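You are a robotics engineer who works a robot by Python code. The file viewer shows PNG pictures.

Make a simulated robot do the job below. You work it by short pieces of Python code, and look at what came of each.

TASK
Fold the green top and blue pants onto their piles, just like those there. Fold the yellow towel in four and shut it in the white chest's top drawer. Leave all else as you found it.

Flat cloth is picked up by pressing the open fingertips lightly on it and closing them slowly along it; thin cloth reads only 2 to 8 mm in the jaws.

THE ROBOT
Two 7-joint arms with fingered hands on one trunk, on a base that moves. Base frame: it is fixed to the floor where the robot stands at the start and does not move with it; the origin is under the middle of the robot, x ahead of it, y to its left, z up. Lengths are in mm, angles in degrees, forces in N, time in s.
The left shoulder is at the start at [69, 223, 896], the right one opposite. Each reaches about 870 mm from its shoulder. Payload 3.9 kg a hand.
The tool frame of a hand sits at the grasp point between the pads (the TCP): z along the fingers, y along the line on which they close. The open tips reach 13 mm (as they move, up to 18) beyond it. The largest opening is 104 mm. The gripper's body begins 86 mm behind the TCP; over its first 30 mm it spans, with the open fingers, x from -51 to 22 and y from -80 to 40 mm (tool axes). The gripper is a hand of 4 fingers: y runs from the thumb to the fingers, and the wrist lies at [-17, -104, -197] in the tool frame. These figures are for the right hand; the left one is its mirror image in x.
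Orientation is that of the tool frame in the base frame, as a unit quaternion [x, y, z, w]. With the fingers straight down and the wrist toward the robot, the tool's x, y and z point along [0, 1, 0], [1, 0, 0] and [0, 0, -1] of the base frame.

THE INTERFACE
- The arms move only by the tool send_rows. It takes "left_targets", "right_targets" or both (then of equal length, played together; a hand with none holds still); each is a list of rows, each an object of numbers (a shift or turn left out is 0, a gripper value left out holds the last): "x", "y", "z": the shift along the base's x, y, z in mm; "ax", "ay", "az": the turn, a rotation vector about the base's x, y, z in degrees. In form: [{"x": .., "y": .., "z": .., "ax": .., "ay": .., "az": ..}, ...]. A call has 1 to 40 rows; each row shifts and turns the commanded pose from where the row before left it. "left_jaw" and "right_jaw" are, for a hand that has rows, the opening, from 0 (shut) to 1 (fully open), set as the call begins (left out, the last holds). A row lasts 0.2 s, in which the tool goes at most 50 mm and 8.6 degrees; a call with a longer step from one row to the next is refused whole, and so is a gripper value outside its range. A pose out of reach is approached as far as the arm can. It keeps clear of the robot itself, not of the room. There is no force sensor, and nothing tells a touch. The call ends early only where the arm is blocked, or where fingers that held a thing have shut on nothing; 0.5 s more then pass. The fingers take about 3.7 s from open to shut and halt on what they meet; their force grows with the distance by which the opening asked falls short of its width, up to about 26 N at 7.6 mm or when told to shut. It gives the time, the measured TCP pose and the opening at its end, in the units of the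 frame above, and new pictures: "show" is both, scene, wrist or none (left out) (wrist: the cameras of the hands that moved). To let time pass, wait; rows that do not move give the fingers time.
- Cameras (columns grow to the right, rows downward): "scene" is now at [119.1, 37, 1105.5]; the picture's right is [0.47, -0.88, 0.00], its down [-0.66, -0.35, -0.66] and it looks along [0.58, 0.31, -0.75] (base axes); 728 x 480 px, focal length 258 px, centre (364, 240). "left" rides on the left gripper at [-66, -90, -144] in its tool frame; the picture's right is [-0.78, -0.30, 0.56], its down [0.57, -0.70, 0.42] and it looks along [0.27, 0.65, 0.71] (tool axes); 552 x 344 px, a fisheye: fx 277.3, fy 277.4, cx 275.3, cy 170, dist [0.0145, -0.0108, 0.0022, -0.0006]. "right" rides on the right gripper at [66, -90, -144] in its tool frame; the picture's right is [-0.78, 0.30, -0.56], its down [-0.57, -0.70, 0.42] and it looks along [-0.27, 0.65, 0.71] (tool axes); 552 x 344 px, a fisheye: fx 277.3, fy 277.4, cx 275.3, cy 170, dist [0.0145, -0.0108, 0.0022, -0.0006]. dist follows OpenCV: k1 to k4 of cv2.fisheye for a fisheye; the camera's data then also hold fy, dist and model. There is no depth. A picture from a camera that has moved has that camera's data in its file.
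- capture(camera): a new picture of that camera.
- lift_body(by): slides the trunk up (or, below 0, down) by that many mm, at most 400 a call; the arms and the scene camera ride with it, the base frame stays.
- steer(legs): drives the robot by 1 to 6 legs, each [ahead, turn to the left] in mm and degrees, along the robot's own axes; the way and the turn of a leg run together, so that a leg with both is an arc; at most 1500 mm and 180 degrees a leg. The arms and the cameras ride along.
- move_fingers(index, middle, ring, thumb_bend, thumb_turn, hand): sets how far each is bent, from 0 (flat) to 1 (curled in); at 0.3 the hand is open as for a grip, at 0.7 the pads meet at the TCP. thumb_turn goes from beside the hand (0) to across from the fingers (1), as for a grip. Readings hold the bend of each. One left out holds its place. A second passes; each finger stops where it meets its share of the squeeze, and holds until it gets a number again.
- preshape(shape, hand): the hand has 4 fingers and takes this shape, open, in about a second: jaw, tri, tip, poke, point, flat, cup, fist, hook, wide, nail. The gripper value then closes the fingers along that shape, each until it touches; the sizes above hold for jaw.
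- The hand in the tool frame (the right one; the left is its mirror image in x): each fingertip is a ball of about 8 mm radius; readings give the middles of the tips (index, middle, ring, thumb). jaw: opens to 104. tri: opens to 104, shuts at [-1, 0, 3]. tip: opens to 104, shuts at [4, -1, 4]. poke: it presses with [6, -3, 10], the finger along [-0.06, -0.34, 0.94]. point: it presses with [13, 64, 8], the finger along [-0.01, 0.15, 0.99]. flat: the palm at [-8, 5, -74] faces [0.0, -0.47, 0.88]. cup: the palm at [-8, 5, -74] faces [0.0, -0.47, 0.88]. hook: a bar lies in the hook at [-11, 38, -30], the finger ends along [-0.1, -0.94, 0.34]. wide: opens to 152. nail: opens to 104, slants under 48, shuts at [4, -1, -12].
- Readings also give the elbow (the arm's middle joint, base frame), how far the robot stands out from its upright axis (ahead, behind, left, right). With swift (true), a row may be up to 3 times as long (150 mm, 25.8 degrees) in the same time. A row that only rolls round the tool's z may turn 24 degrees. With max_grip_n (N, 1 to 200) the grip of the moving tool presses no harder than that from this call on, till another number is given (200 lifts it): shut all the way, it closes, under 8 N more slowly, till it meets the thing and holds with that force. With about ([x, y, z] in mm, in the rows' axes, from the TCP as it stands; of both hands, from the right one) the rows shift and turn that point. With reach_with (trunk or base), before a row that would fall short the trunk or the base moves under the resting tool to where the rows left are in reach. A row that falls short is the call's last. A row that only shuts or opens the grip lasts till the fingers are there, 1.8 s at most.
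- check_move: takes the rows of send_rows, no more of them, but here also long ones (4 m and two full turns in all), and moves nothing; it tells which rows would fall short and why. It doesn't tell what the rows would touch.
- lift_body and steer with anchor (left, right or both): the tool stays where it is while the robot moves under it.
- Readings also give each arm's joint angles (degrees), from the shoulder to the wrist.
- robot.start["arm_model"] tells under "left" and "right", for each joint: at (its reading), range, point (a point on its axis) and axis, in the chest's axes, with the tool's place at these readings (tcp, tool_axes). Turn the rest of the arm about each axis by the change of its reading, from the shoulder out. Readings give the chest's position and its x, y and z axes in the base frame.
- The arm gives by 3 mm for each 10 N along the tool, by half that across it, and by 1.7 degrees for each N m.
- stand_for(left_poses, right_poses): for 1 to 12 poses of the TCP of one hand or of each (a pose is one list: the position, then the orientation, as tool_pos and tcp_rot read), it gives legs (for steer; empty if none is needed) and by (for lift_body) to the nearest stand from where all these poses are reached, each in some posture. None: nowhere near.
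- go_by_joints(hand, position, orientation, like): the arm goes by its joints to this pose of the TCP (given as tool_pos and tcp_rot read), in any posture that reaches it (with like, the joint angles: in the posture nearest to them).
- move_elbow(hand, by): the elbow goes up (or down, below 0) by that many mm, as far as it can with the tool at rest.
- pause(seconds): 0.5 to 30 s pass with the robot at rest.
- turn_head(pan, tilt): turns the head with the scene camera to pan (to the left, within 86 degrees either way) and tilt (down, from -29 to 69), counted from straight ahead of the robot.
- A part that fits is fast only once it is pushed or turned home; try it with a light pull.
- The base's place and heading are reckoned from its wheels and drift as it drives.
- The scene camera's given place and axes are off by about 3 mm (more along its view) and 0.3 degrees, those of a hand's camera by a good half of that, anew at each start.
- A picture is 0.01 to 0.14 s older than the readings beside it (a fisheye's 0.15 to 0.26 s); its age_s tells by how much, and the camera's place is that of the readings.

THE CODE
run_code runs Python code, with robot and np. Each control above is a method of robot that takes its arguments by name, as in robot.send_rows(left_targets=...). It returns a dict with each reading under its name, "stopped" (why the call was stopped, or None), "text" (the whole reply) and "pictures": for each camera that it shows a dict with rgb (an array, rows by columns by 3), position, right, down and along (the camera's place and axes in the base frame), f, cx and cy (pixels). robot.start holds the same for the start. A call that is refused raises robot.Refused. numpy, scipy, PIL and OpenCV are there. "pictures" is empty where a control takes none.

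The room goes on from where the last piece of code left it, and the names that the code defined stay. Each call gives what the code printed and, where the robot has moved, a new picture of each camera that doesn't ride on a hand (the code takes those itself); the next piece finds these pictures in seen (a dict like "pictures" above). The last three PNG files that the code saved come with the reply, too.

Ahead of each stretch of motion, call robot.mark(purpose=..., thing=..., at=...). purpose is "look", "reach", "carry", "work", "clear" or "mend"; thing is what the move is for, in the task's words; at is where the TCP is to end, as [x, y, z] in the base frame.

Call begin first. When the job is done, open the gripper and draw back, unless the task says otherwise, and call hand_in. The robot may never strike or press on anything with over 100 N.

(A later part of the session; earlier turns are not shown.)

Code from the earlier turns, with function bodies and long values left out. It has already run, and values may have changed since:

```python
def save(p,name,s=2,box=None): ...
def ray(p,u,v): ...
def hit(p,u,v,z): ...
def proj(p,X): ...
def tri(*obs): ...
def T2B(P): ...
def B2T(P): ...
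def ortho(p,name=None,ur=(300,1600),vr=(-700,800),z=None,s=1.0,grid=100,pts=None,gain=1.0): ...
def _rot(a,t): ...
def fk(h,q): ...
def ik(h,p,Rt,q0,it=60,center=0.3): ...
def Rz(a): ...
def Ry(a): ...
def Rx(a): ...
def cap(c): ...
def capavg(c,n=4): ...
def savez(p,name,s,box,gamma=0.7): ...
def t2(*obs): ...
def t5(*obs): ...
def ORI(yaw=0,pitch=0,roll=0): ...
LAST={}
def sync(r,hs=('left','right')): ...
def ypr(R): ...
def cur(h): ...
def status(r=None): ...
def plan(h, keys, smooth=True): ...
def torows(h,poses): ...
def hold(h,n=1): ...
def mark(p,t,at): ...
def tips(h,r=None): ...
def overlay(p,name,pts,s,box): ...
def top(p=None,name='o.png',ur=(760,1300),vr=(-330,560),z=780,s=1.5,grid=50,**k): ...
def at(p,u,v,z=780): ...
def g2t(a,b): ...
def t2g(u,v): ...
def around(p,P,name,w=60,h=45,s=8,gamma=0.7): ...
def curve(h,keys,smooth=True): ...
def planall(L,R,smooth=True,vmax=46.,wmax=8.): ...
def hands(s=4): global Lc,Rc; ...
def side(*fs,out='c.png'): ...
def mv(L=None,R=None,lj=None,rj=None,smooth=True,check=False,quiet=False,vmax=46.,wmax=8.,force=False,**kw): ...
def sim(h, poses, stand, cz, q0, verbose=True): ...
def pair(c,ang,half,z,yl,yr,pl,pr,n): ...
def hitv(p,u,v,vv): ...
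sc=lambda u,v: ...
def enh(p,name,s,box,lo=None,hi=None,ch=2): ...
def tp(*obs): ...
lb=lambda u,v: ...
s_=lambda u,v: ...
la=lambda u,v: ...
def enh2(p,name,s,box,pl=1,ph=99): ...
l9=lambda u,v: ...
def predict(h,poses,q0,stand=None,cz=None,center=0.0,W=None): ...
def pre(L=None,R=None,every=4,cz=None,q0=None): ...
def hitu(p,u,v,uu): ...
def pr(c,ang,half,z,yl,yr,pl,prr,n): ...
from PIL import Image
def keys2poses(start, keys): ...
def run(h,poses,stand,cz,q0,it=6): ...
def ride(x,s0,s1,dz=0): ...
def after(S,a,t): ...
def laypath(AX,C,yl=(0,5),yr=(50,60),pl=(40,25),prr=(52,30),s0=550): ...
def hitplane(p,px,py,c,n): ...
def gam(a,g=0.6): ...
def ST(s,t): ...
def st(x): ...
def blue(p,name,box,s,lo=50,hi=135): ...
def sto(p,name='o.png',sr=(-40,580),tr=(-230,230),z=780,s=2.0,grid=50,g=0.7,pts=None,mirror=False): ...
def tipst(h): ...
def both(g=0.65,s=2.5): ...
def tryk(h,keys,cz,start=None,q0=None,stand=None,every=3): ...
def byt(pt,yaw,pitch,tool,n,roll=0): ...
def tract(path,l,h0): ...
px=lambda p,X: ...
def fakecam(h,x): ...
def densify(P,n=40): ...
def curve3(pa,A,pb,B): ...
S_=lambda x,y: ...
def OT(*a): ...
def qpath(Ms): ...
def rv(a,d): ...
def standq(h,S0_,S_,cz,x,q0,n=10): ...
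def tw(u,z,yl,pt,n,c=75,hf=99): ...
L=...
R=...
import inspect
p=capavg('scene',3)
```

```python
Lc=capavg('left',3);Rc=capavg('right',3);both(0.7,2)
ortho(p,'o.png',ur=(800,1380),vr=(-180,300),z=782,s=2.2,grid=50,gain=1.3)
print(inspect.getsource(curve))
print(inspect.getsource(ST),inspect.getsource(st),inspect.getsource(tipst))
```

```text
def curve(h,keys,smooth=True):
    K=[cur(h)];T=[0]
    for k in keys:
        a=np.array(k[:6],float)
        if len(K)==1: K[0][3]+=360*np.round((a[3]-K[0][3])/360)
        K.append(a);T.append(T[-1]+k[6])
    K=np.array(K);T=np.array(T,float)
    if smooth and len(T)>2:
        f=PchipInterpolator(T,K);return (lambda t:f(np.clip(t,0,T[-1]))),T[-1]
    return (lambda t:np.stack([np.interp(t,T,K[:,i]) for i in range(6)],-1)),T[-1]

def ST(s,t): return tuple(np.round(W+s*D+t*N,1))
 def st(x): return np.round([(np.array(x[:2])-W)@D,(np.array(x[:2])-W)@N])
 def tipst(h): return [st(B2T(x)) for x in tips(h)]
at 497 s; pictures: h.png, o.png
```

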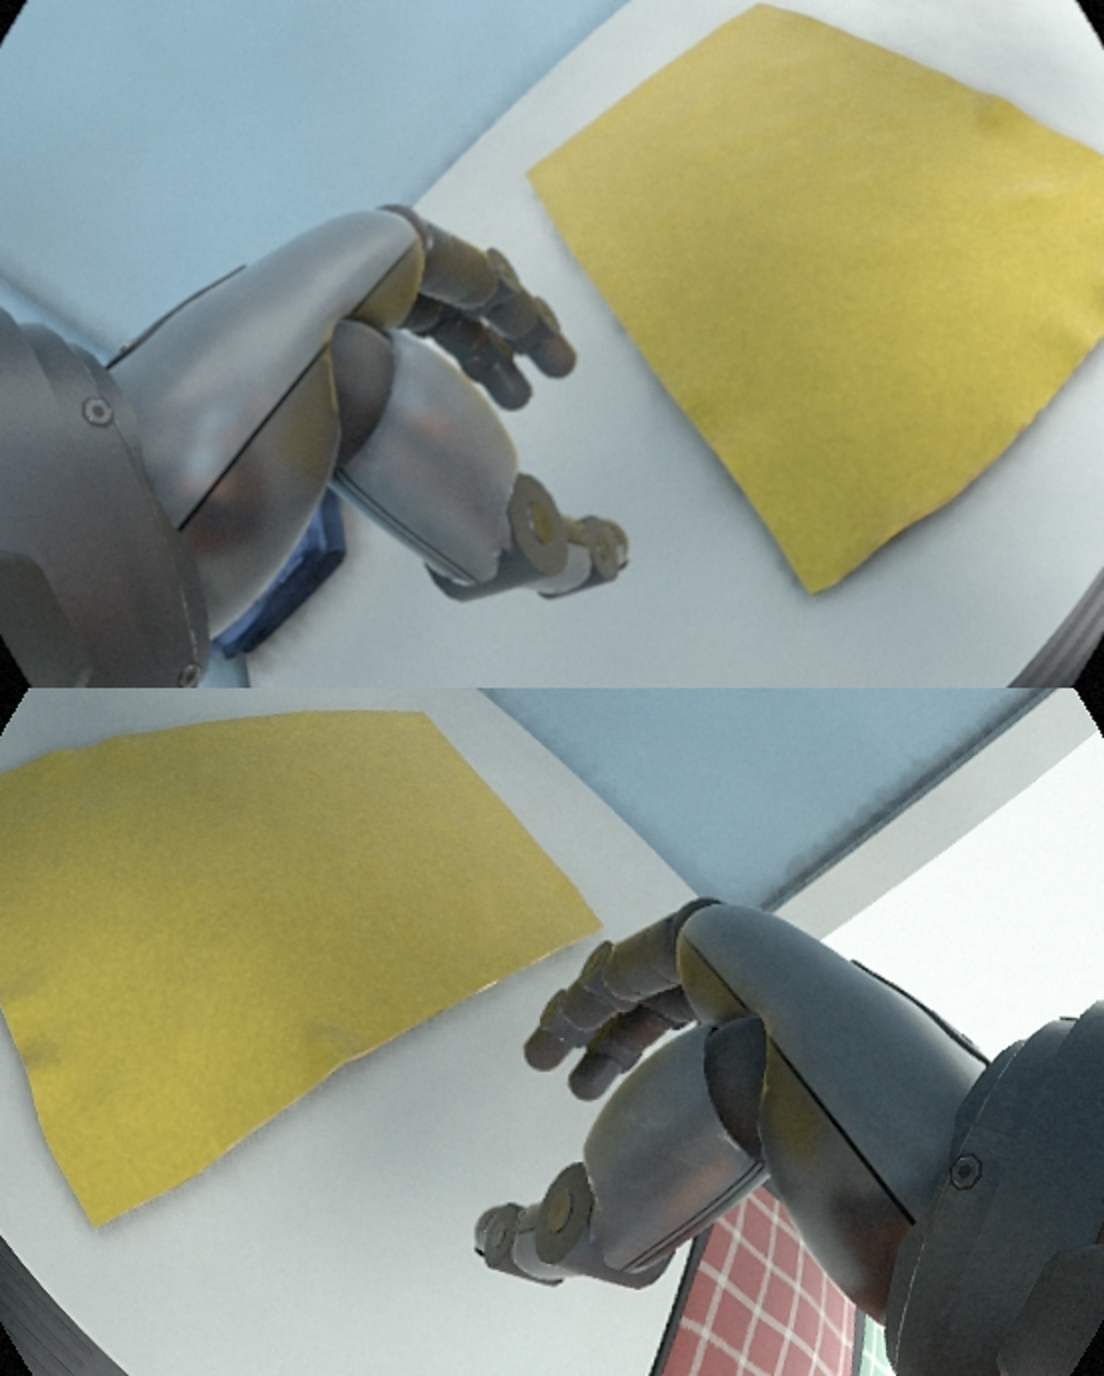

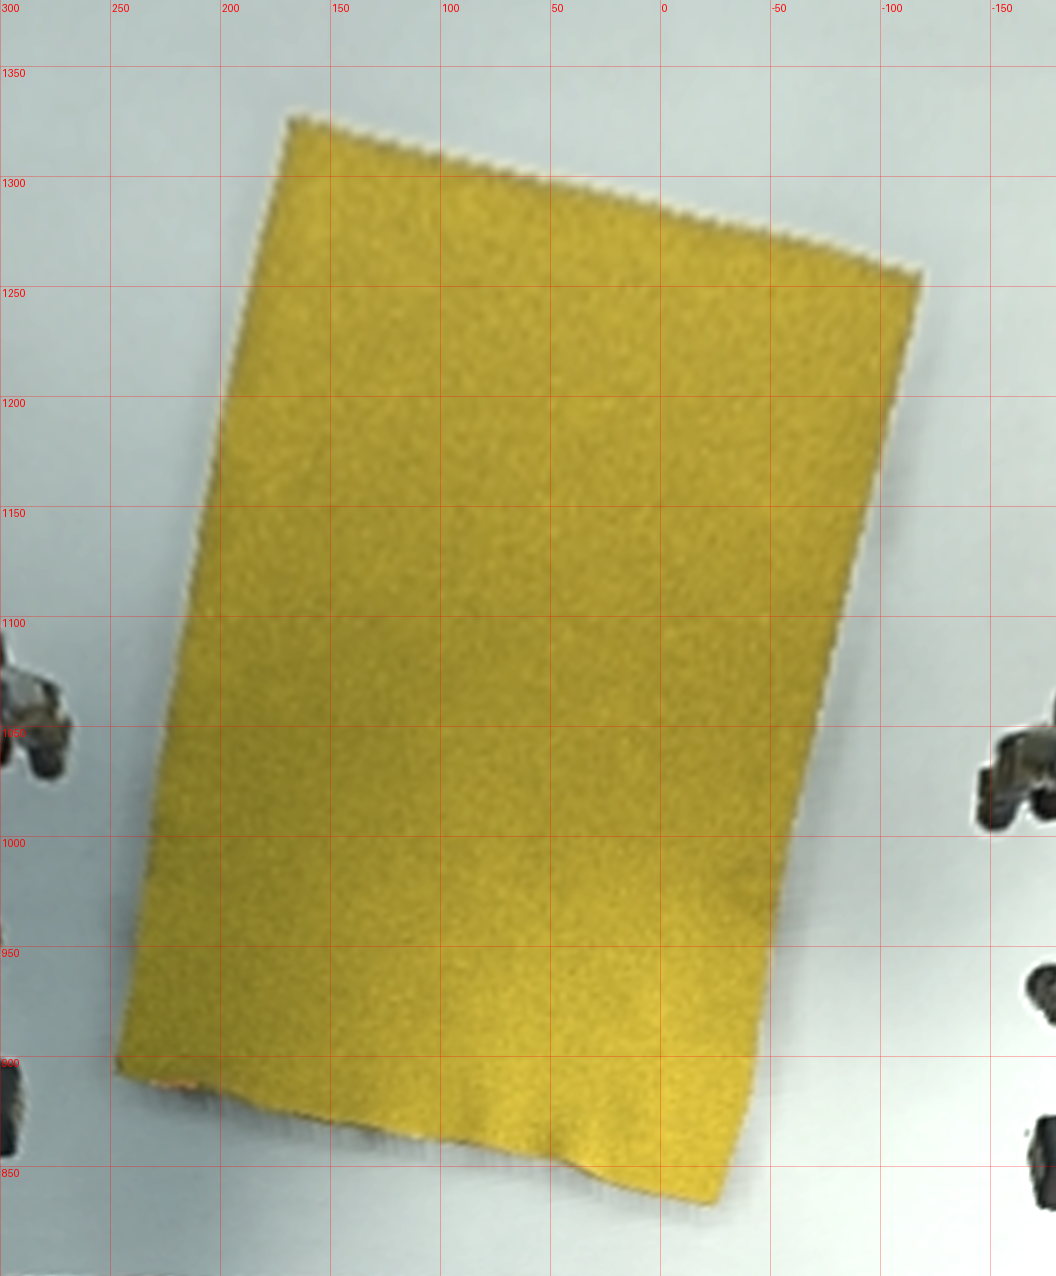

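```python
status()
W=np.array([1291.,25.]);D=np.array([-np.cos(np.radians(-12.5)),-np.sin(np.radians(-12.5))]);N=np.array([D[1],-D[0]])
print(D,N,[st(x) for x in [(1327,169),(1255,-119),(893,247),(833,-25)]])
def K(s,t,z,dy,pi,n,ro=0): return ST(s,t)+(z,-12.5+dy,pi,ro,n)
L=[K(15,106,840,-5,5,9),K(15,106,797,-5,3,3),K(35,106,797,-5,3,3),K(80,106,900,-5,8,4),K(218,106,975,-5,15,5),K(350,104,930,-5,20,4),K(415,102,830,-5,22,4)]
R=[K(15,-106,840,5,5,9),K(15,-106,797,5,3,3),K(35,-106,797,5,3,3),K(80,-106,900,5,8,4),K(218,-106,975,5,15,5),K(350,-104,930,5,20,4),K(415,-102,830,5,22,4)]
pre(L,R,every=3)
mv(L,R,check=True)
```

```text
left pos [959.8 270.  900.3] ypr [-14.8   5.1  -0. ] dcmd [-0.2 -0.   0.3] w 52.2 elbow [ 621.1  569.5 1161.1] 
     q [-22.  67. -43. 143. -14. -49.  62.] tips [[-10.8, 33.3, 3.8], [11.3, 33.9, 4.1], [31.8, 33.6, 1.3], [-0.4, -35.0, 3.0]]
right pos [ 939.4 -130.3  900.6] ypr [9.9 4.9 0.1] dcmd [-0.6 -0.3  0.6] w 51.5 elbow [ 780.8 -410.3 1329.1] 
     q [  61.   98. -138.  143.  -42.  -50.  123.] tips [[10.3, 33.1, 4.3], [-10.8, 33.8, 4.0], [-32.4, 33.9, -0.3], [-0.2, -35.0, 4.1]]
t 497.1 stopped None chest [ 630.4   90.  1283.6]
[-1.   0.2] [0.2 1. ] [array([ -4., 148.]), array([   4., -148.]), array([437., 131.]), array([ 436., -148.])]
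left 0 [1001.7  253.   899. ] q [-10.  62. -47. 139.  -7. -54.  59.] e 0 elbow [ 662.  560. 1130.]
left 3 [1126.4  202.2  890.7] q [ 15.  46. -52. 119.   7. -59.  52.] e 0 elbow [ 777.  506. 1080.]
left 6 [1243.1  154.6  871.3] q [ 32.  31. -55.  92.  15. -53.  47.] e 0 elbow [ 868.  433. 1078.]
left 9 [1298.1  132.2  844.6] q [ 40.  22. -57.  71.  18. -45.  44.] e 0 elbow [ 905.  382. 1087.]
left 12 [1299.3  131.7  799.9] q [ 41.  17. -59.  61.  19. -39.  43.] e 0 elbow [ 907.  358. 1083.]
left 15 [1285.   134.9  797. ] q [ 39.  19. -59.  65.  17. -41.  45.] e 0 elbow [ 898.  370. 1077.]
left 18 [1257.8  140.9  850.3] q [ 34.  27. -57.  84.  14. -49.  47.] e 0 elbow [ 877.  413. 1075.]
left 21 [1210.5  151.5  925.5] q [ 28.  36. -53. 107.  10. -58.  50.] e 0 elbow [ 845.  459. 1078.]
left 24 [1125.4  170.4  971.9] q [ 16.  46. -51. 129.   1. -63.  54.] e 0 elbow [ 782.  505. 1081.]
left 27 [1027.7  191.   958.5] q [ -6.  54. -52. 140. -21. -56.  61.] e 0 elbow [ 678.  535. 1094.]
left 30 [950.  206.6 910.2] q [-27.  57. -51. 136. -49. -40.  75.] e 0 elbow [ 585.  536. 1126.]
left 33 [907.9 214.4 830. ] q [-35.  52. -47. 120. -77. -28.  99.] e 0 elbow [ 547.  512. 1123.]
left 33 [907.9 214.4 830. ] q [-35.  52. -47. 120. -77. -28.  99.] e 0 elbow [ 547.  512. 1123.]
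right 0 [ 978.5 -123.3  899. ] q [  62.   93. -132.  141.  -31.  -52.  121.] e 0 elbow [ 806. -405. 1318.]
right 3 [1093.7 -103.1  890.7] q [  66.   79. -118.  129.   -6.  -53.  118.] e 0 elbow [ 874. -377. 1293.]
right 6 [1201.5  -84.3  871.3] q [  67.   64. -110.  109.   10.  -51.  115.] e 0 elbow [ 931. -331. 1263.]
right 9 [1252.3  -75.4  844.6] q [  65.   55. -106.   95.   15.  -48.  113.] e 0 elbow [ 952. -298. 1234.]
right 12 [1253.4  -75.2  799.9] q [  60.   49. -105.   87.   15.  -45.  112.] e 0 elbow [ 952. -284. 1202.]
right 15 [1239.1  -72.   797. ] q [  58.   50. -103.   89.   13.  -47.  112.] e 0 elbow [ 945. -290. 1196.]
right 18 [1212.   -66.1  850.3] q [  59.   58. -101.  104.   11.  -55.  111.] e 0 elbow [ 932. -318. 1220.]
right 21 [1164.7  -55.6  925.5] q [ 60.  67. -98. 123.   7. -67. 112.] e 0 elbow [ 910. -347. 1249.]
right 24 [1079.5  -36.8  971.9] q [  56.   71. -100.  141.   -3.  -84.  115.] e 0 elbow [ 891. -361. 1247.]
right 27 [982.2 -14.2 958.5] q [  42.   61. -107.  143.  -24. -102.  116.] e 16 elbow [ 875. -346. 1172.]
right 30 [905.2   4.6 910.2] q [  27.   49. -113.  135.  -43. -110.  116.] e 0 elbow [ 831. -319. 1097.]
right 33 [863.8  15.2 830. ] q [  15.   42. -111.  117.  -51. -104.  121.] e 0 elbow [ 778. -301. 1058.]
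right 33 [863.8  15.2 830. ] q [  15.   42. -111.  117.  -51. -104.  121.] e 0 elbow [ 778. -301. 1058.]
rows 34 | right hand would fall short: row 29, 30, 31, 32 (row 29: the arm would meet the robot's body; short by 18.0 mm and 1.0 degrees; another posture of the arm reaches the last pose; with reach_with the robot looks for a place from which the rows are in reach)
at 497 s; pictures: scene
```

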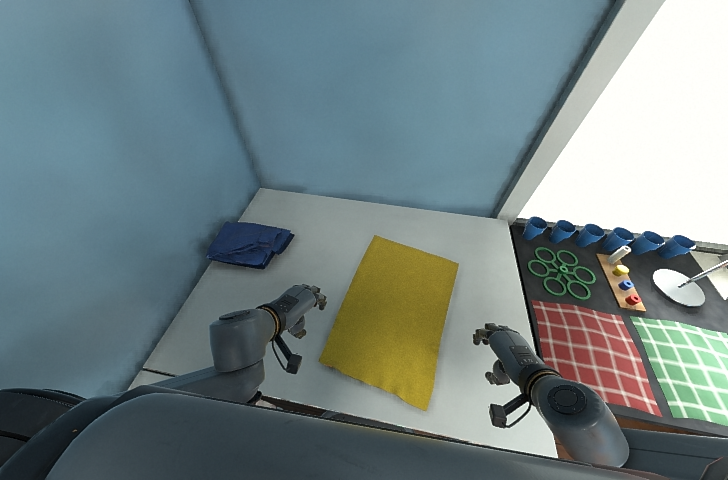

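```python
for dy in (5,12):
  for pe in (22,12):
    R=[K(15,-106,840,dy,5,9),K(15,-106,797,dy,3,3),K(35,-106,797,dy,3,3),K(90,-106,880,dy,5,4),K(218,-106,945,dy,8,5),K(340,-104,900,dy,pe*.6,4),K(410,-102,830,dy,pe,4),K(450,-102,806,dy,0,4)]
    print(dy,pe,end=' ');mv(None,R,check=True)
print({k:v for k,v in LAST.items() if 'stand' in k or 'chest' in k or 'base' in k})
```

```text
5 22 rows 37 | every row is in reach
5 12 rows 37 | every row is in reach
12 22 rows 37 | every row is in reach
12 12 rows 37 | every row is in reach
{'stands out': [400.0, 240.0, 550.0, 580.0], 'chest position': [620.8, -141.9, 1283.6], 'chest axes': [[0.9446, -0.3282, 0.0001], [0.3282, 0.9446, -0.0001], [-0.0001, 0.0001, 1.0]]}
at 497 s; pictures: scene
```

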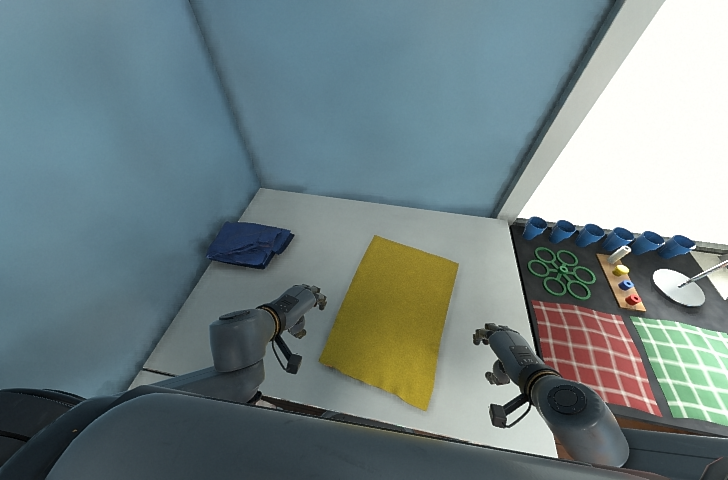

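```python
L=[K(150,118,885,-5,5,5),K(14,108,832,-6,2,6)]
R=[K(150,-122,885,12,5,5),K(14,-108,832,8,2,6)]
mark('reach','yellow towel',K(14,108,797,0,0,0))
mv(L,R,lj=0.45,rj=0.45)
Lc=capavg('left',3);Rc=capavg('right',3);both(0.7,2)
sto(Lc,'a.png',sr=(-60,120),tr=(0,200),z=783,s=3,grid=20,pts=tipst('left'))
sto(Rc,'b.png',sr=(-60,120),tr=(-200,0),z=783,s=3,grid=20,pts=tipst('right'))
def side(n='o.png',fs=('a.png','b.png')):
    I=[Image.open(f) for f in fs];J=Image.new('RGB',(sum(i.width for i in I),max(i.height for i in I)));x=0
    for i in I:J.paste(i,(x,0));x+=i.width
    J.save(n)
side();both(0.7,2)
print(tipst('left'),tipst('right'),[round(x[2],1) for x in tips('left')],[round(x[2],1) for x in tips('right')])
```

```text
left pos [1299.4  134.   833. ] ypr [-18.5   2.1   0. ] dcmd [-1.3  0.5  1. ] w 46.8 elbow [ 912.1  372.6 1091. ] 
     q [ 42.  20. -58.  68.  23. -45.  40.] tips [[-10.1, 30.3, 3.4], [10.4, 30.8, 4.1], [32.2, 32.6, 1.3], [0.1, -31.5, 2.9]]
right pos [1253.2  -77.9  833. ] ypr [-4.7  2.3 -0.1] dcmd [-0.8 -0.5  1. ] w 47.0 elbow [ 959.9 -290.3 1242.9] 
     q [  68.   53. -111.   93.   19.  -42.  112.] tips [[9.5, 31.5, 3.5], [-10.7, 30.9, 3.4], [-31.7, 32.4, 0.2], [0.3, -32.7, 3.2]]
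t 500.1 stopped None chest [ 630.1   90.  1284. ]
[array([-14.,  95.]), array([-16., 115.]), array([-20., 137.]), array([ 47., 112.])] [array([-15., -95.]), array([ -18., -115.]), array([ -22., -136.]), array([  47., -113.])] [np.float64(830.7), np.float64(830.0), np.float64(832.9), np.float64(829.0)] [np.float64(830.7), np.float64(830.8), np.float64(834.1), np.float64(828.5)]
at 500 s; pictures: scene, b.png, o.png, h.png
```

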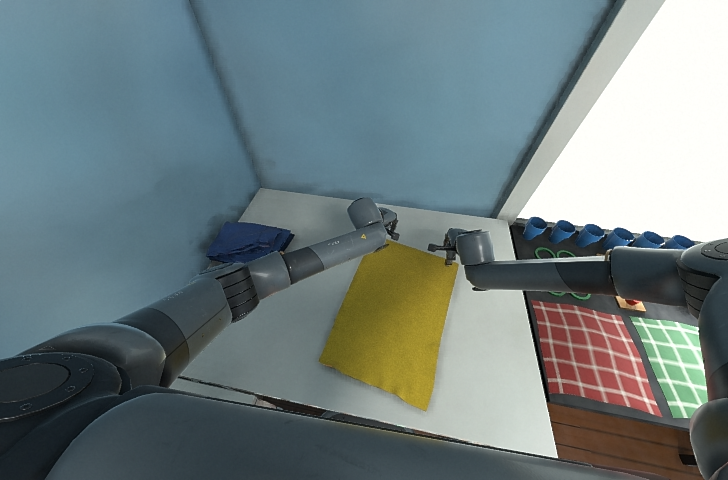

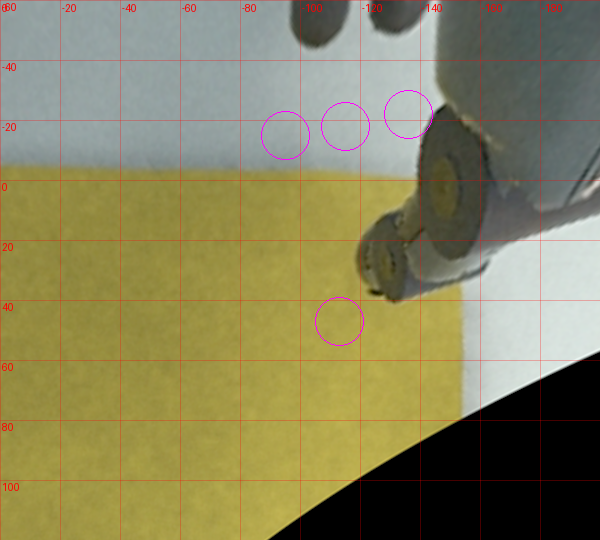

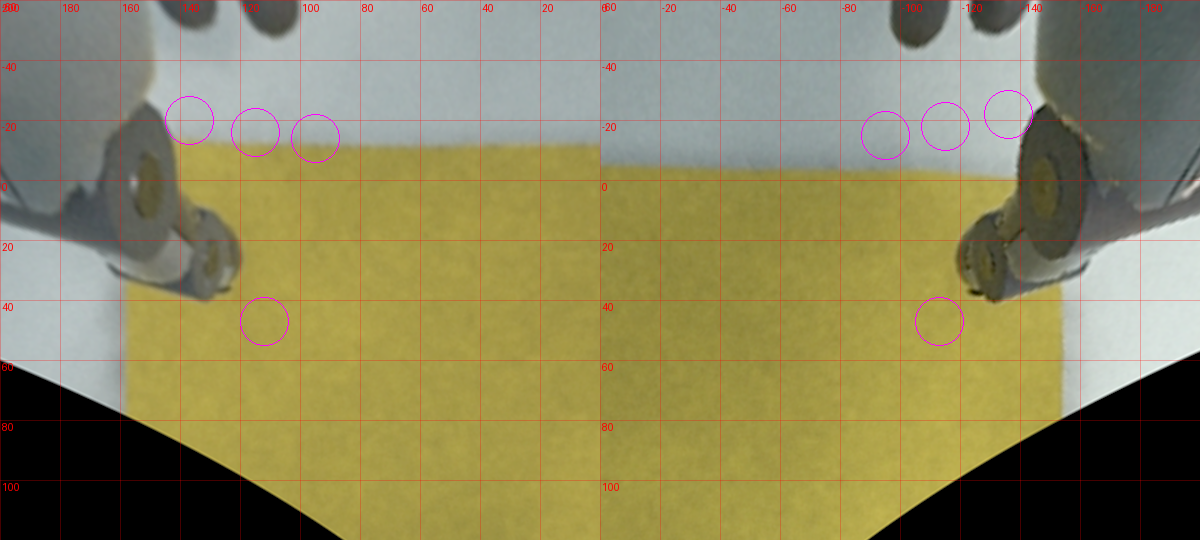

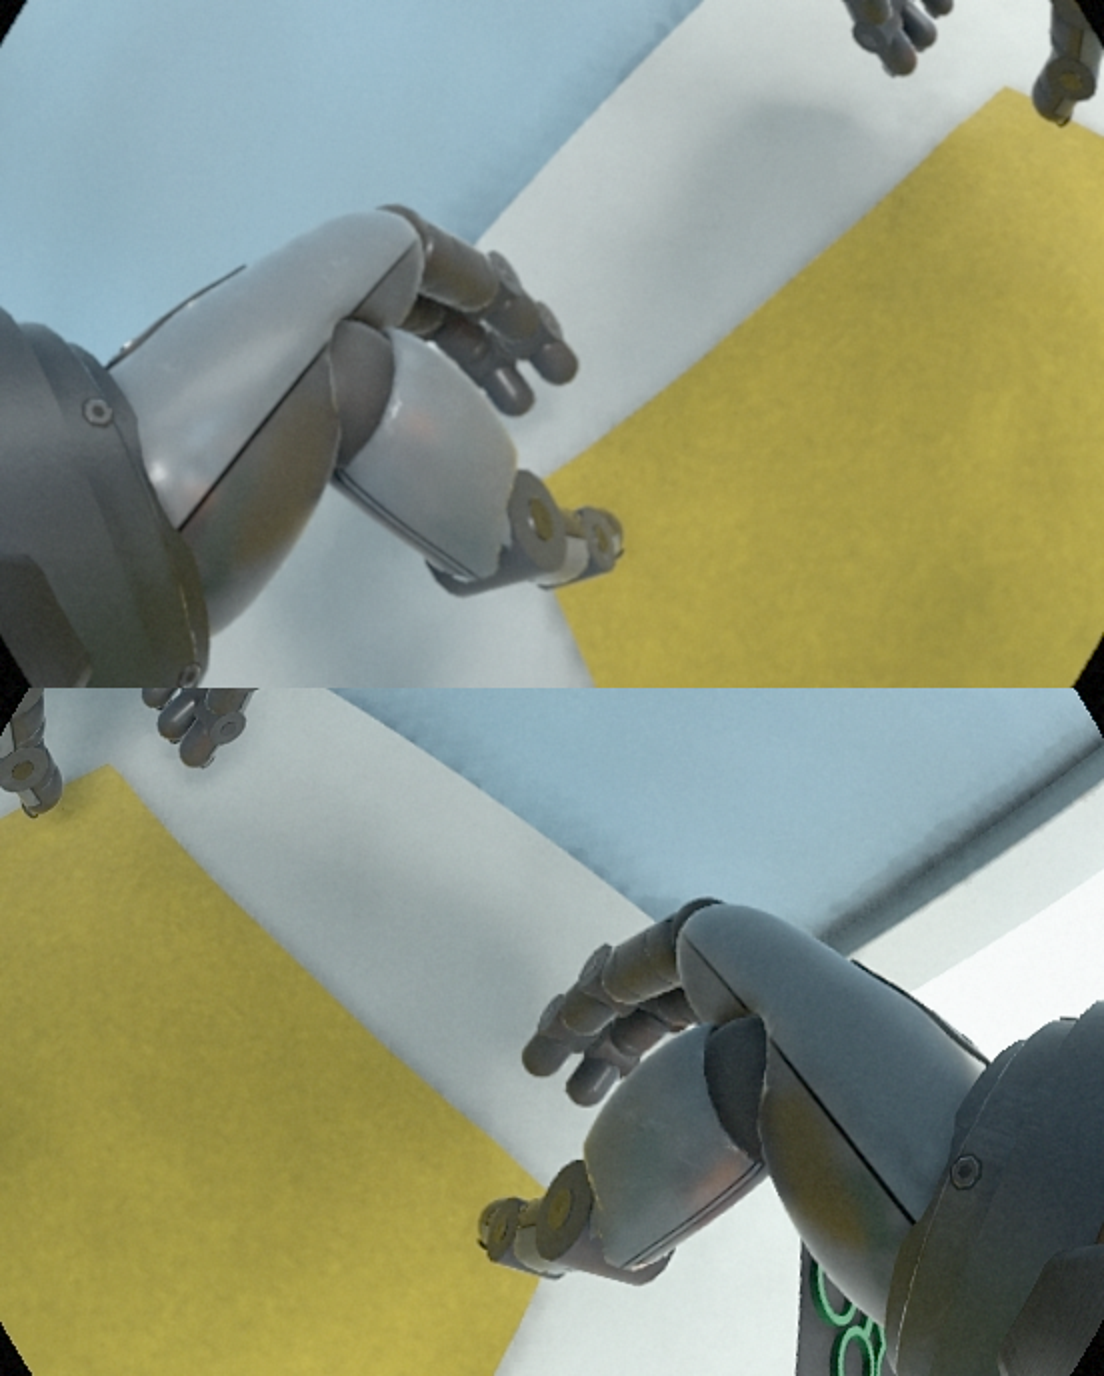

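```python
mv([K(11,112,803,-6,1,2),K(11,112,795,-6,1,2)],[K(19,-108,803,7,1,2),K(19,-108,794.5,7,1,2)])
print(tipst('left'),tipst('right'),[round(x[2],1) for x in tips('left')],[round(x[2],1) for x in tips('right')])
hands()
```

```text
left pos [1303.7  136.6  795.7] ypr [-18.4   1.1   0.1] dcmd [-0.8 -0.1  0.7] w 47.0 elbow [ 913.9  350.8 1088. ] 
     q [ 43.  16. -59.  57.  24. -40.  38.] tips [[-10.1, 30.3, 3.4], [10.4, 30.8, 4.1], [32.2, 32.6, 1.3], [0.1, -31.5, 2.9]]
right pos [1248.3  -76.5  795.2] ypr [-5.5  1.  -0.1] dcmd [-0.8 -0.2  0.7] w 47.0 elbow [ 960.2 -279.6 1216. ] 
     q [  64.   49. -110.   87.   17.  -41.  113.] tips [[9.5, 31.5, 3.5], [-10.7, 30.9, 3.4], [-31.7, 32.4, 0.2], [0.3, -32.7, 3.2]]
t 501.3 stopped None chest [ 630.3   89.7 1284.1]
[array([-17.,  99.]), array([-20., 119.]), array([-24., 140.]), array([ 43., 115.])] [array([-10., -95.]), array([ -12., -115.]), array([ -16., -136.]), array([  52., -112.])] [np.float64(792.8), np.float64(792.2), np.float64(795.1), np.float64(792.2)] [np.float64(792.2), np.float64(792.4), np.float64(795.6), np.float64(791.4)]
at 501 s; pictures: scene, h.png
```

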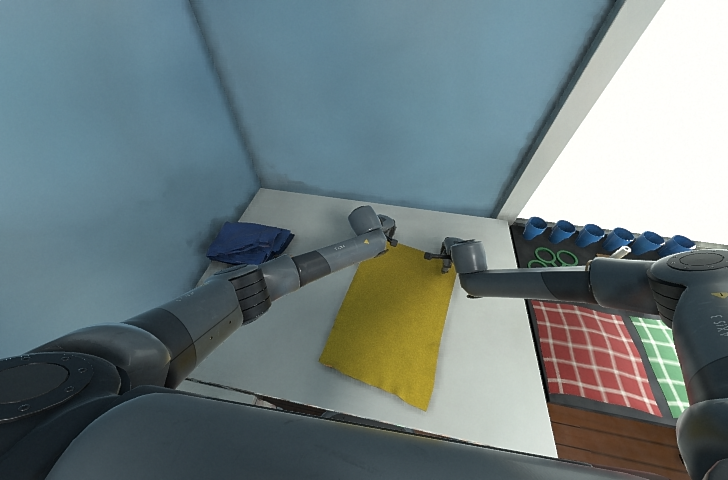

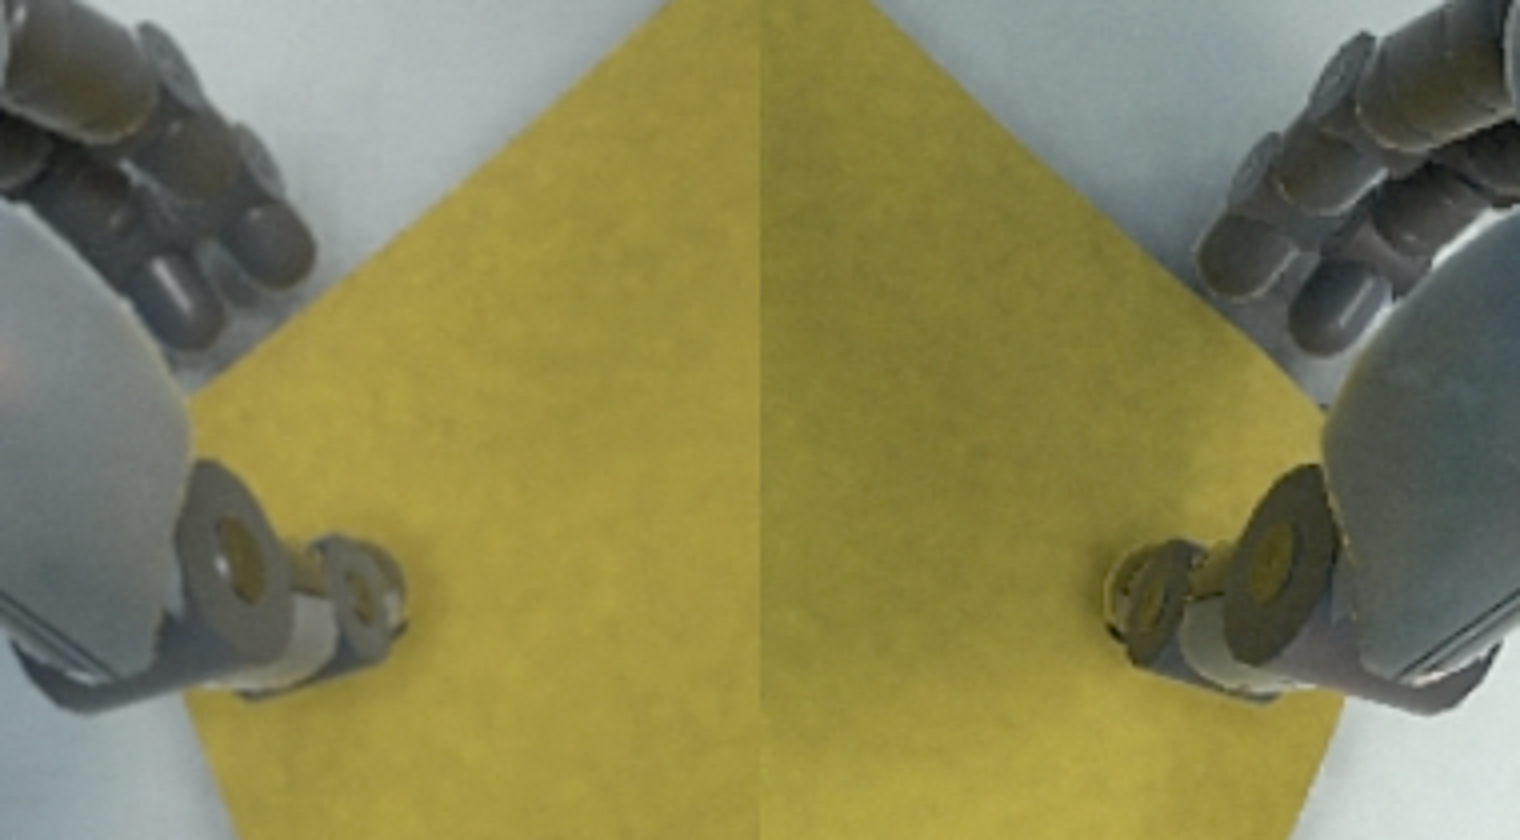

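```python
mv([K(11,112,791.5,-6,0,2)],[K(19,-108,791,7,0,2)])
print([round(x[2],1) for x in tips('left')],[round(x[2],1) for x in tips('right')])
hands()
```

```text
left pos [1303.9  136.1  794.7] ypr [-18.7  -0.1   0. ] dcmd [-0.6 -0.6  3.2] w 46.8 elbow [ 917.8  346.8 1091.2] 
     q [ 44.  16. -59.  56.  26. -40.  37.] tips [[-10.1, 30.3, 3.4], [10.4, 30.8, 4.1], [32.2, 32.6, 1.3], [0.9, -32.0, 3.2]]
right pos [1248.1  -76.2  794. ] ypr [-5.5  0.   0.3] dcmd [-1.   0.1  3. ] w 47.0 elbow [ 961.5 -278.  1216.1] 
     q [  64.   49. -110.   86.   19.  -40.  112.] tips [[9.5, 31.5, 3.5], [-10.7, 30.9, 3.4], [-31.7, 32.4, 0.2], [0.3, -32.7, 3.2]]
t 502.1 stopped None chest [ 629.5   90.2 1284. ]
[np.float64(791.2), np.float64(790.6), np.float64(793.4), np.float64(791.6)] [np.float64(790.6), np.float64(790.6), np.float64(793.7), np.float64(790.8)]
at 502 s; pictures: scene, h.png
```

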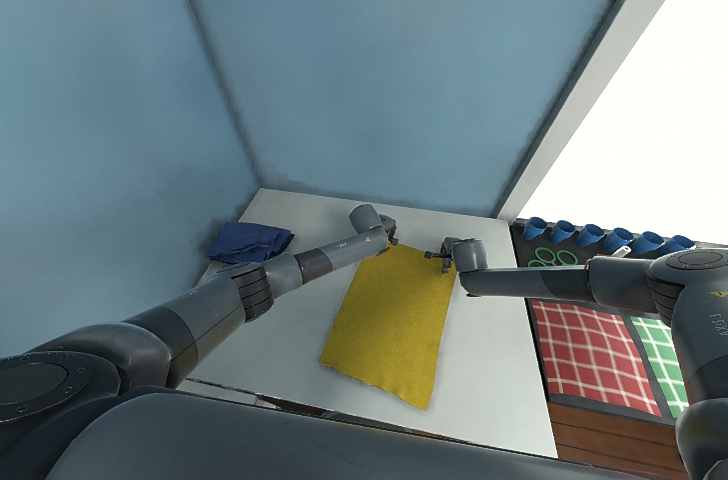

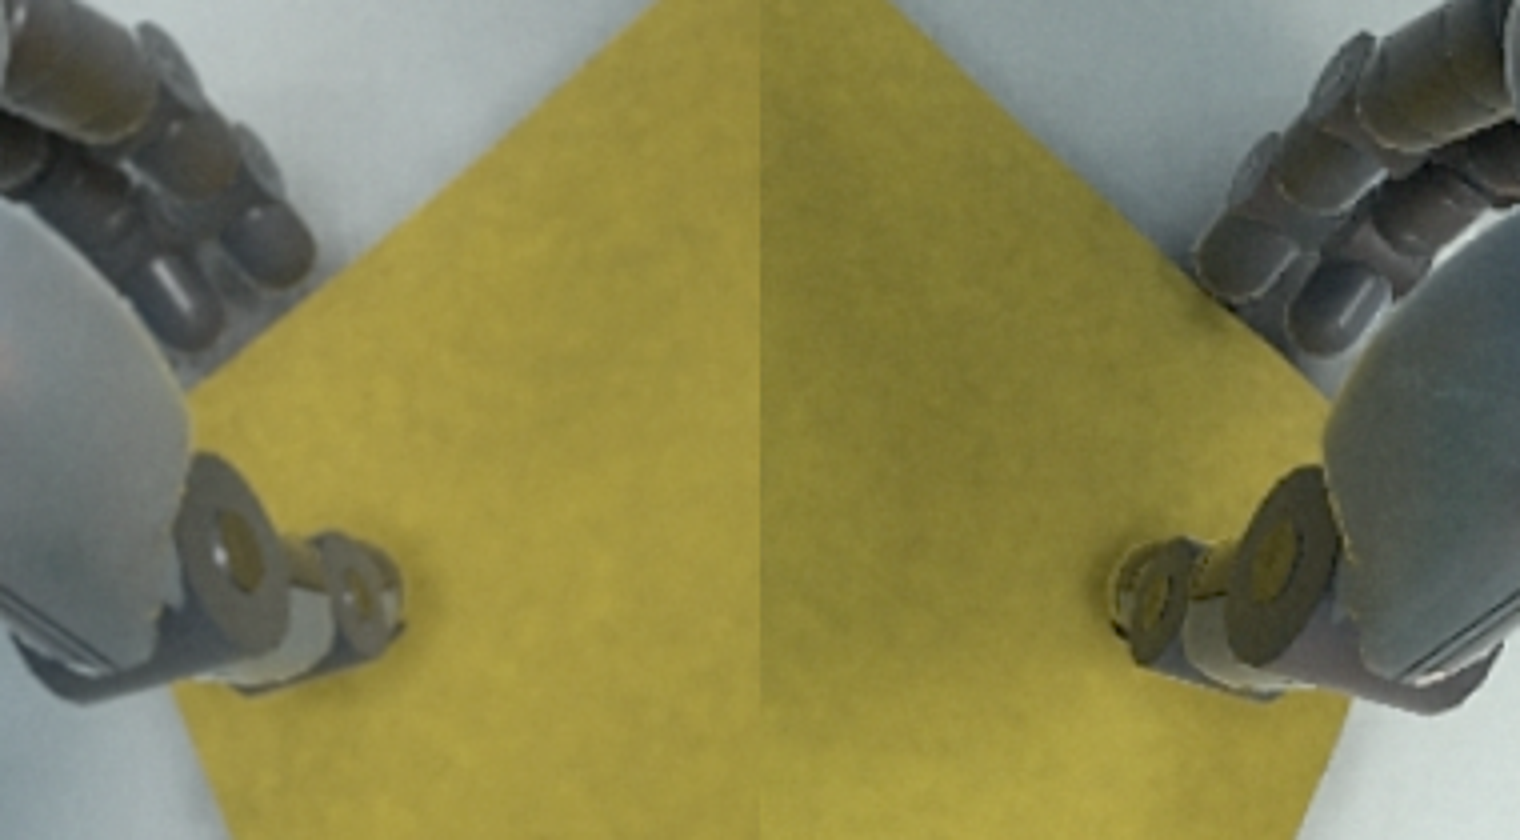

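```python
mark('work','yellow towel',K(33,112,792,0,0,0))
mv([K(33,110,791.5,-6,-1.5,8),K(33,110,791.5,-6,-1.5,4)],[K(41,-106,791,7,-1.5,8),K(41,-106,791,7,-1.5,4)],lj=0,rj=0,smooth=False)
hands()
```

```text
left pos [1282.5  138.5  795.6] ypr [-18.6  -1.1  -0.1] dcmd [-0.1 -1.   4.1] w 0.0 elbow [ 906.5  365.1 1082.1] 
     q [ 41.  19. -58.  64.  24. -44.  38.] tips [[-7.9, 6.1, 5.0], [11.1, 4.6, 5.3], [29.3, 1.1, 0.7], [1.1, -11.0, 4.6]]
right pos [1228.1  -68.8  795.3] ypr [-5.4 -1.2 -0. ] dcmd [0.1 0.8 4.3] w 0.0 elbow [ 961.7 -281.1 1222.1] 
     q [  66.   50. -112.   91.   19.  -42.  113.] tips [[7.1, 4.7, 4.7], [-11.3, 6.2, 4.9], [-29.1, 1.2, 0.8], [-1.1, -10.0, 3.4]]
t 505.0 stopped None chest [ 629.    90.3 1282.3]
at 505 s; pictures: scene, h.png
```

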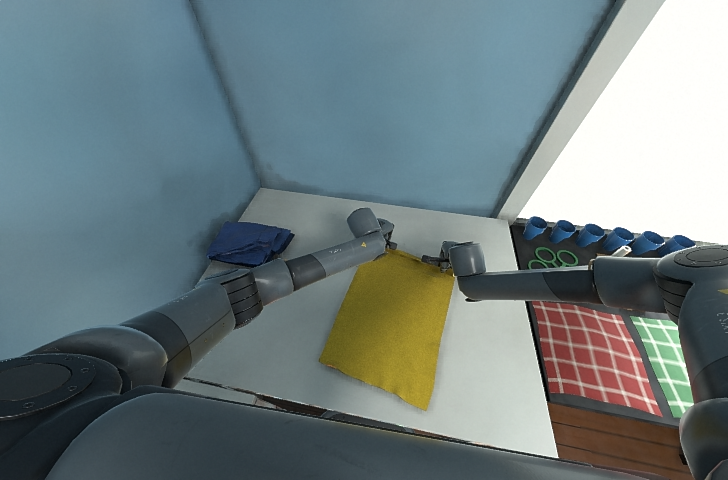

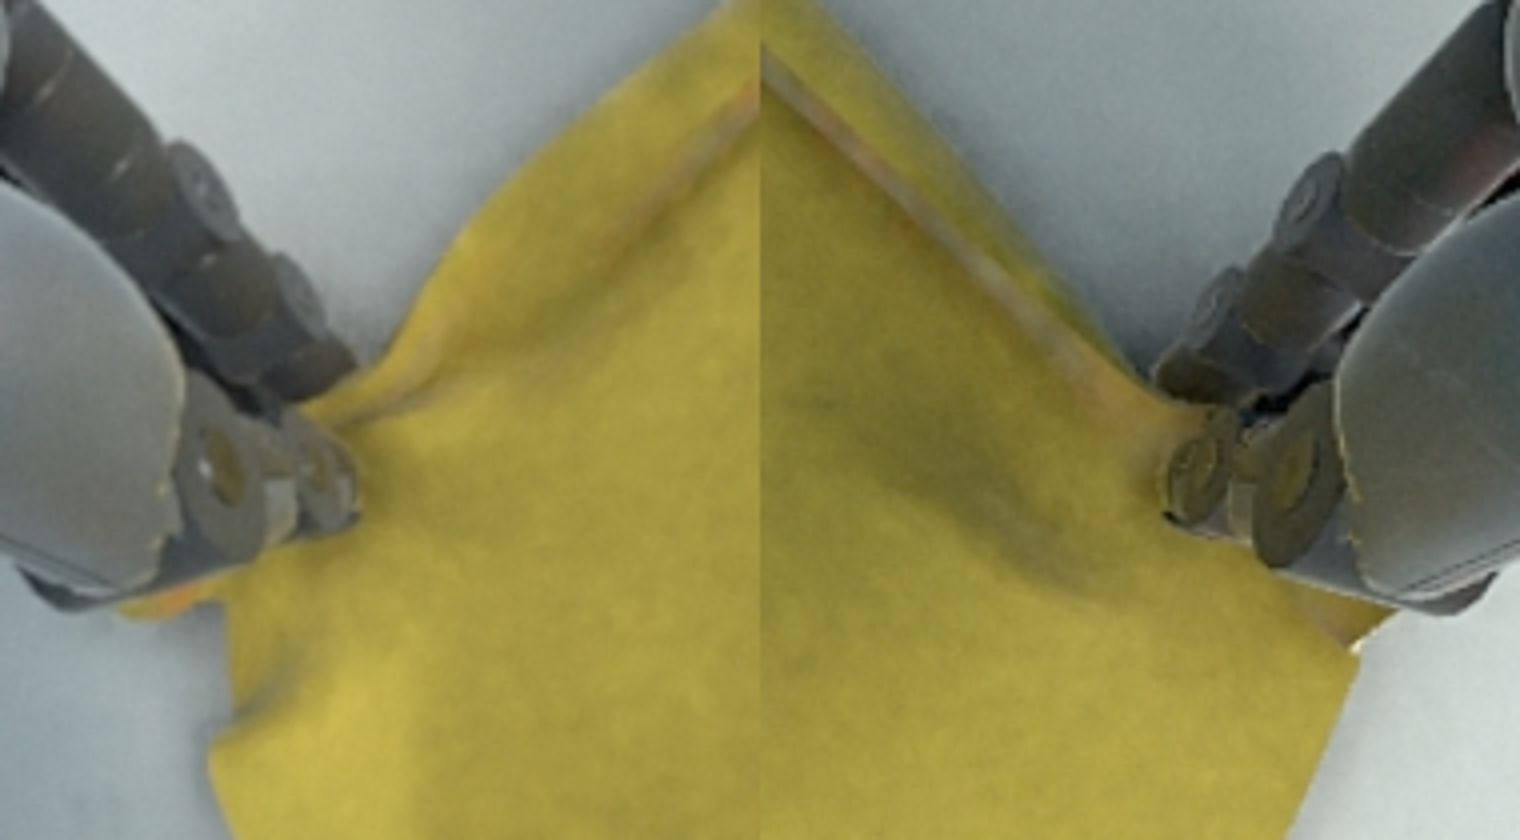

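```python
L=[K(42,110,815,-6,0,2),K(95,109,885,-6,4,3),K(218,106,945,-6,8,4),K(325,102,905,-6,14,4)]
R=[K(48,-106,815,7,0,2),K(98,-107,885,7,4,3),K(218,-108,945,7,8,4),K(325,-110,905,7,14,4)]
mark('work','yellow towel',K(410,100,815,0,0,0))
mv(L,R)
p=capavg('scene',3);Lc=capavg('left',3);Rc=capavg('right',3);both(0.7,2)
sto(p,'o.png',sr=(100,520),tr=(-230,230),z=782,s=2.2,grid=20)
```

```text
left pos [994.3 194.9 906.2] ypr [-18.7  14.2   0. ] dcmd [-1.5 -0.   1.2] w 0.0 elbow [ 651.8  534.1 1096. ] 
     q [-11.  54. -55. 136. -26. -51.  62.] tips [[-7.9, 6.1, 5.0], [11.1, 4.6, 5.3], [29.3, 1.1, 0.7], [0.8, -10.1, 2.7]]
right pos [947.8 -12.5 905.9] ypr [-5.7 14.3  0.2] dcmd [-2.1 -0.5  0.9] w 0.0 elbow [ 820.2 -353.4 1131. ] 
     q [  26.   59. -101.  139.  -33.  -95.  111.] tips [[7.1, 4.7, 4.7], [-11.3, 6.2, 4.9], [-29.1, 1.2, 0.8], [-2.1, -9.0, 3.2]]
t 508.6 stopped None chest [ 629.6   90.  1282.8]
at 509 s; pictures: scene, h.png, o.png
```

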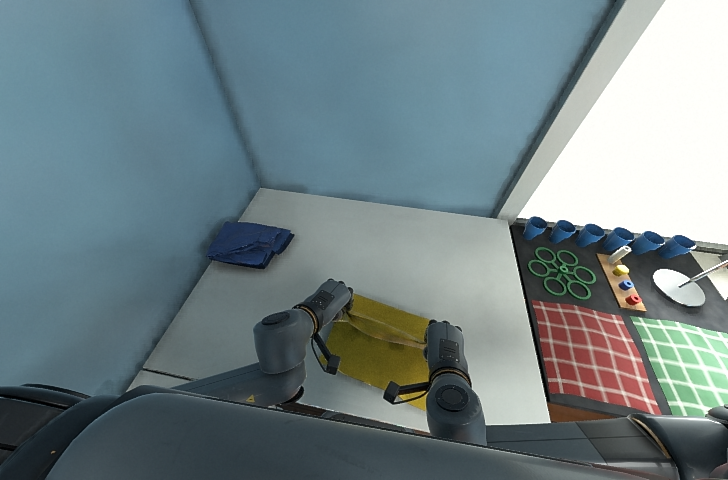

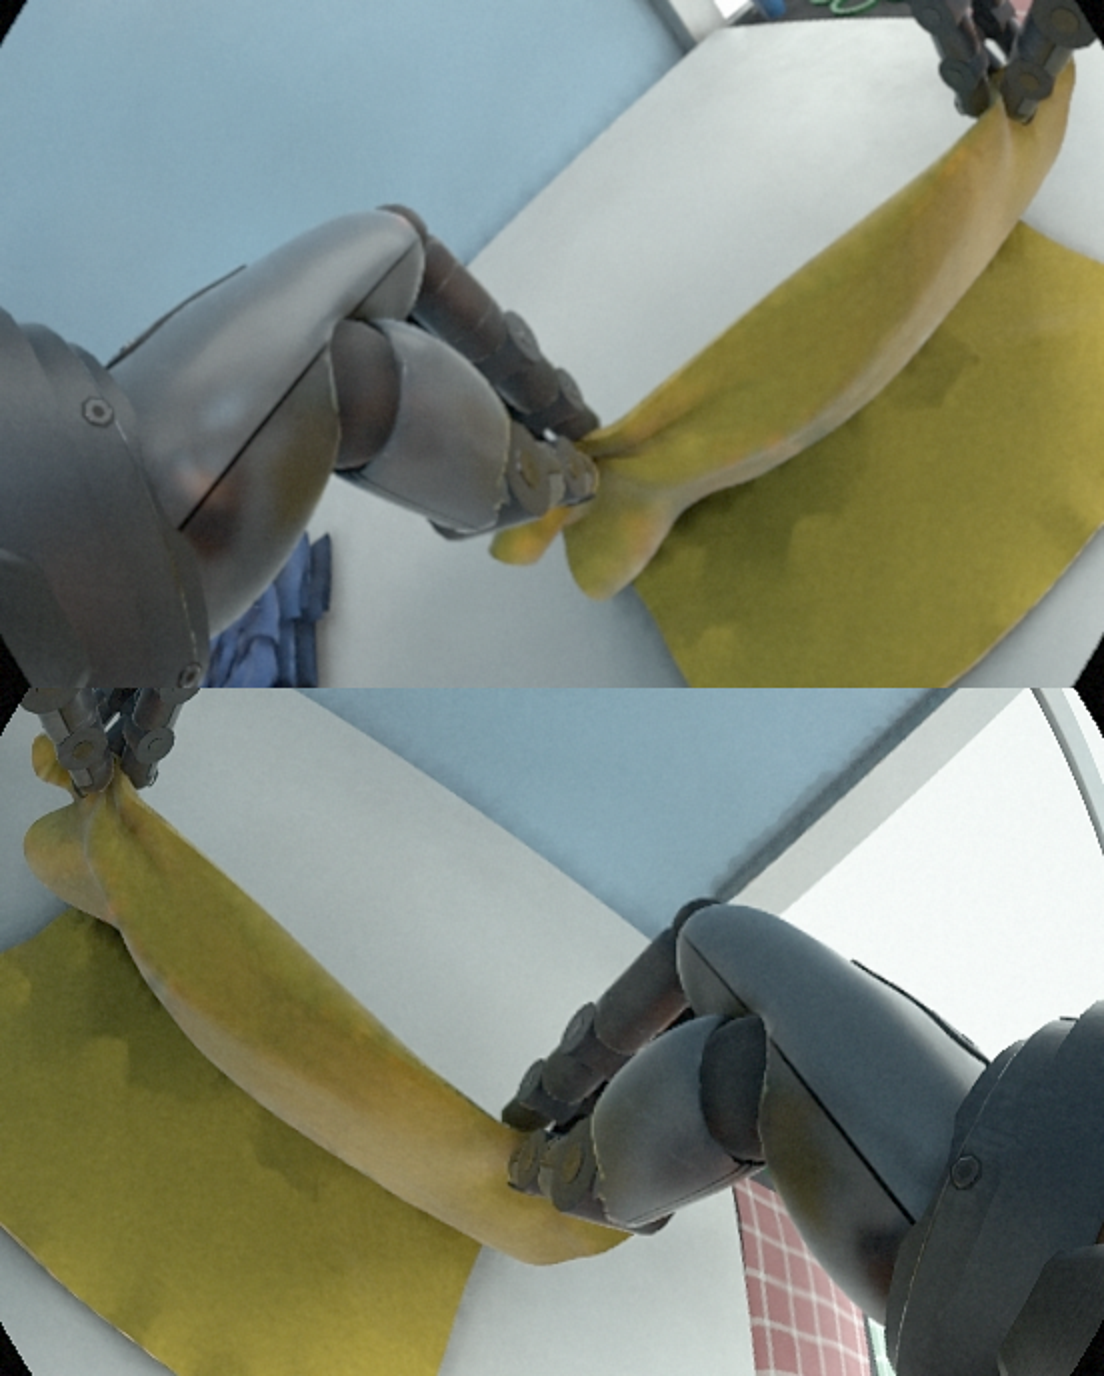

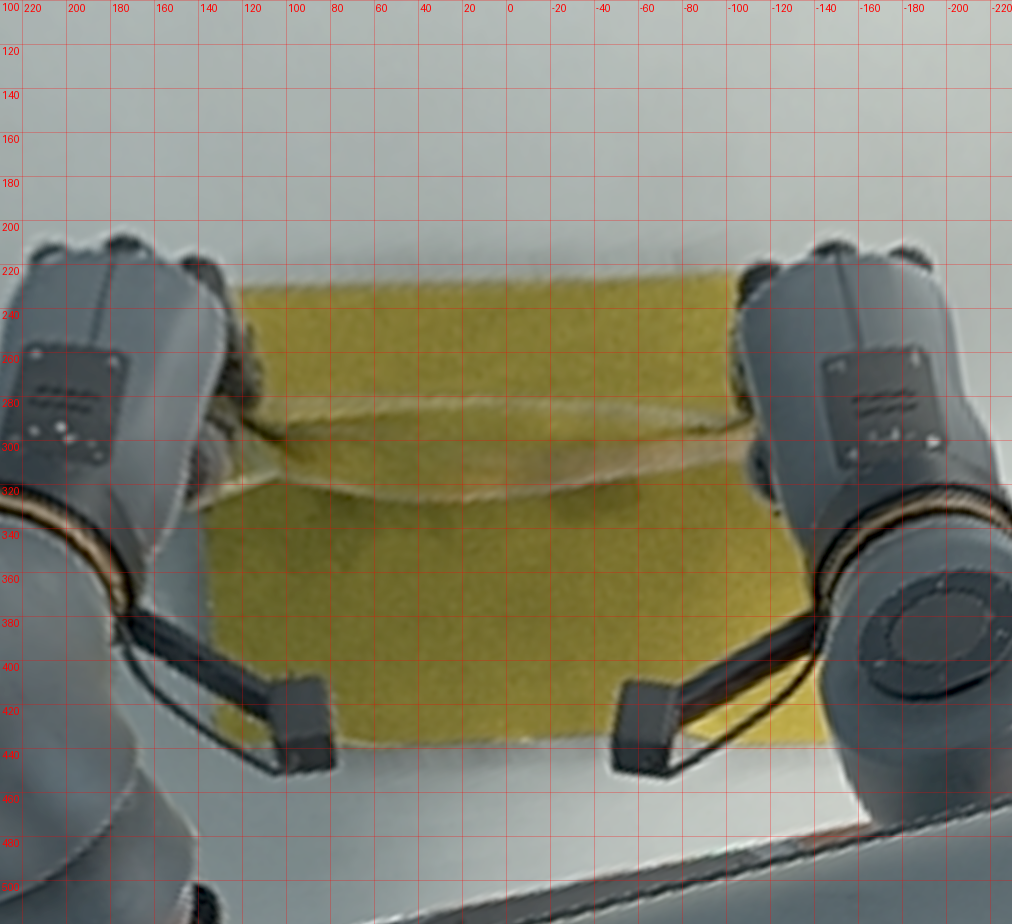

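```python
sto(Lc,'a.png',sr=(200,480),tr=(-20,200),z=782,s=2.6,grid=20)
sto(Rc,'b.png',sr=(200,480),tr=(-200,20),z=782,s=2.6,grid=20)
side()
```

```text
at 509 s; pictures: a.png, b.png, o.png
```

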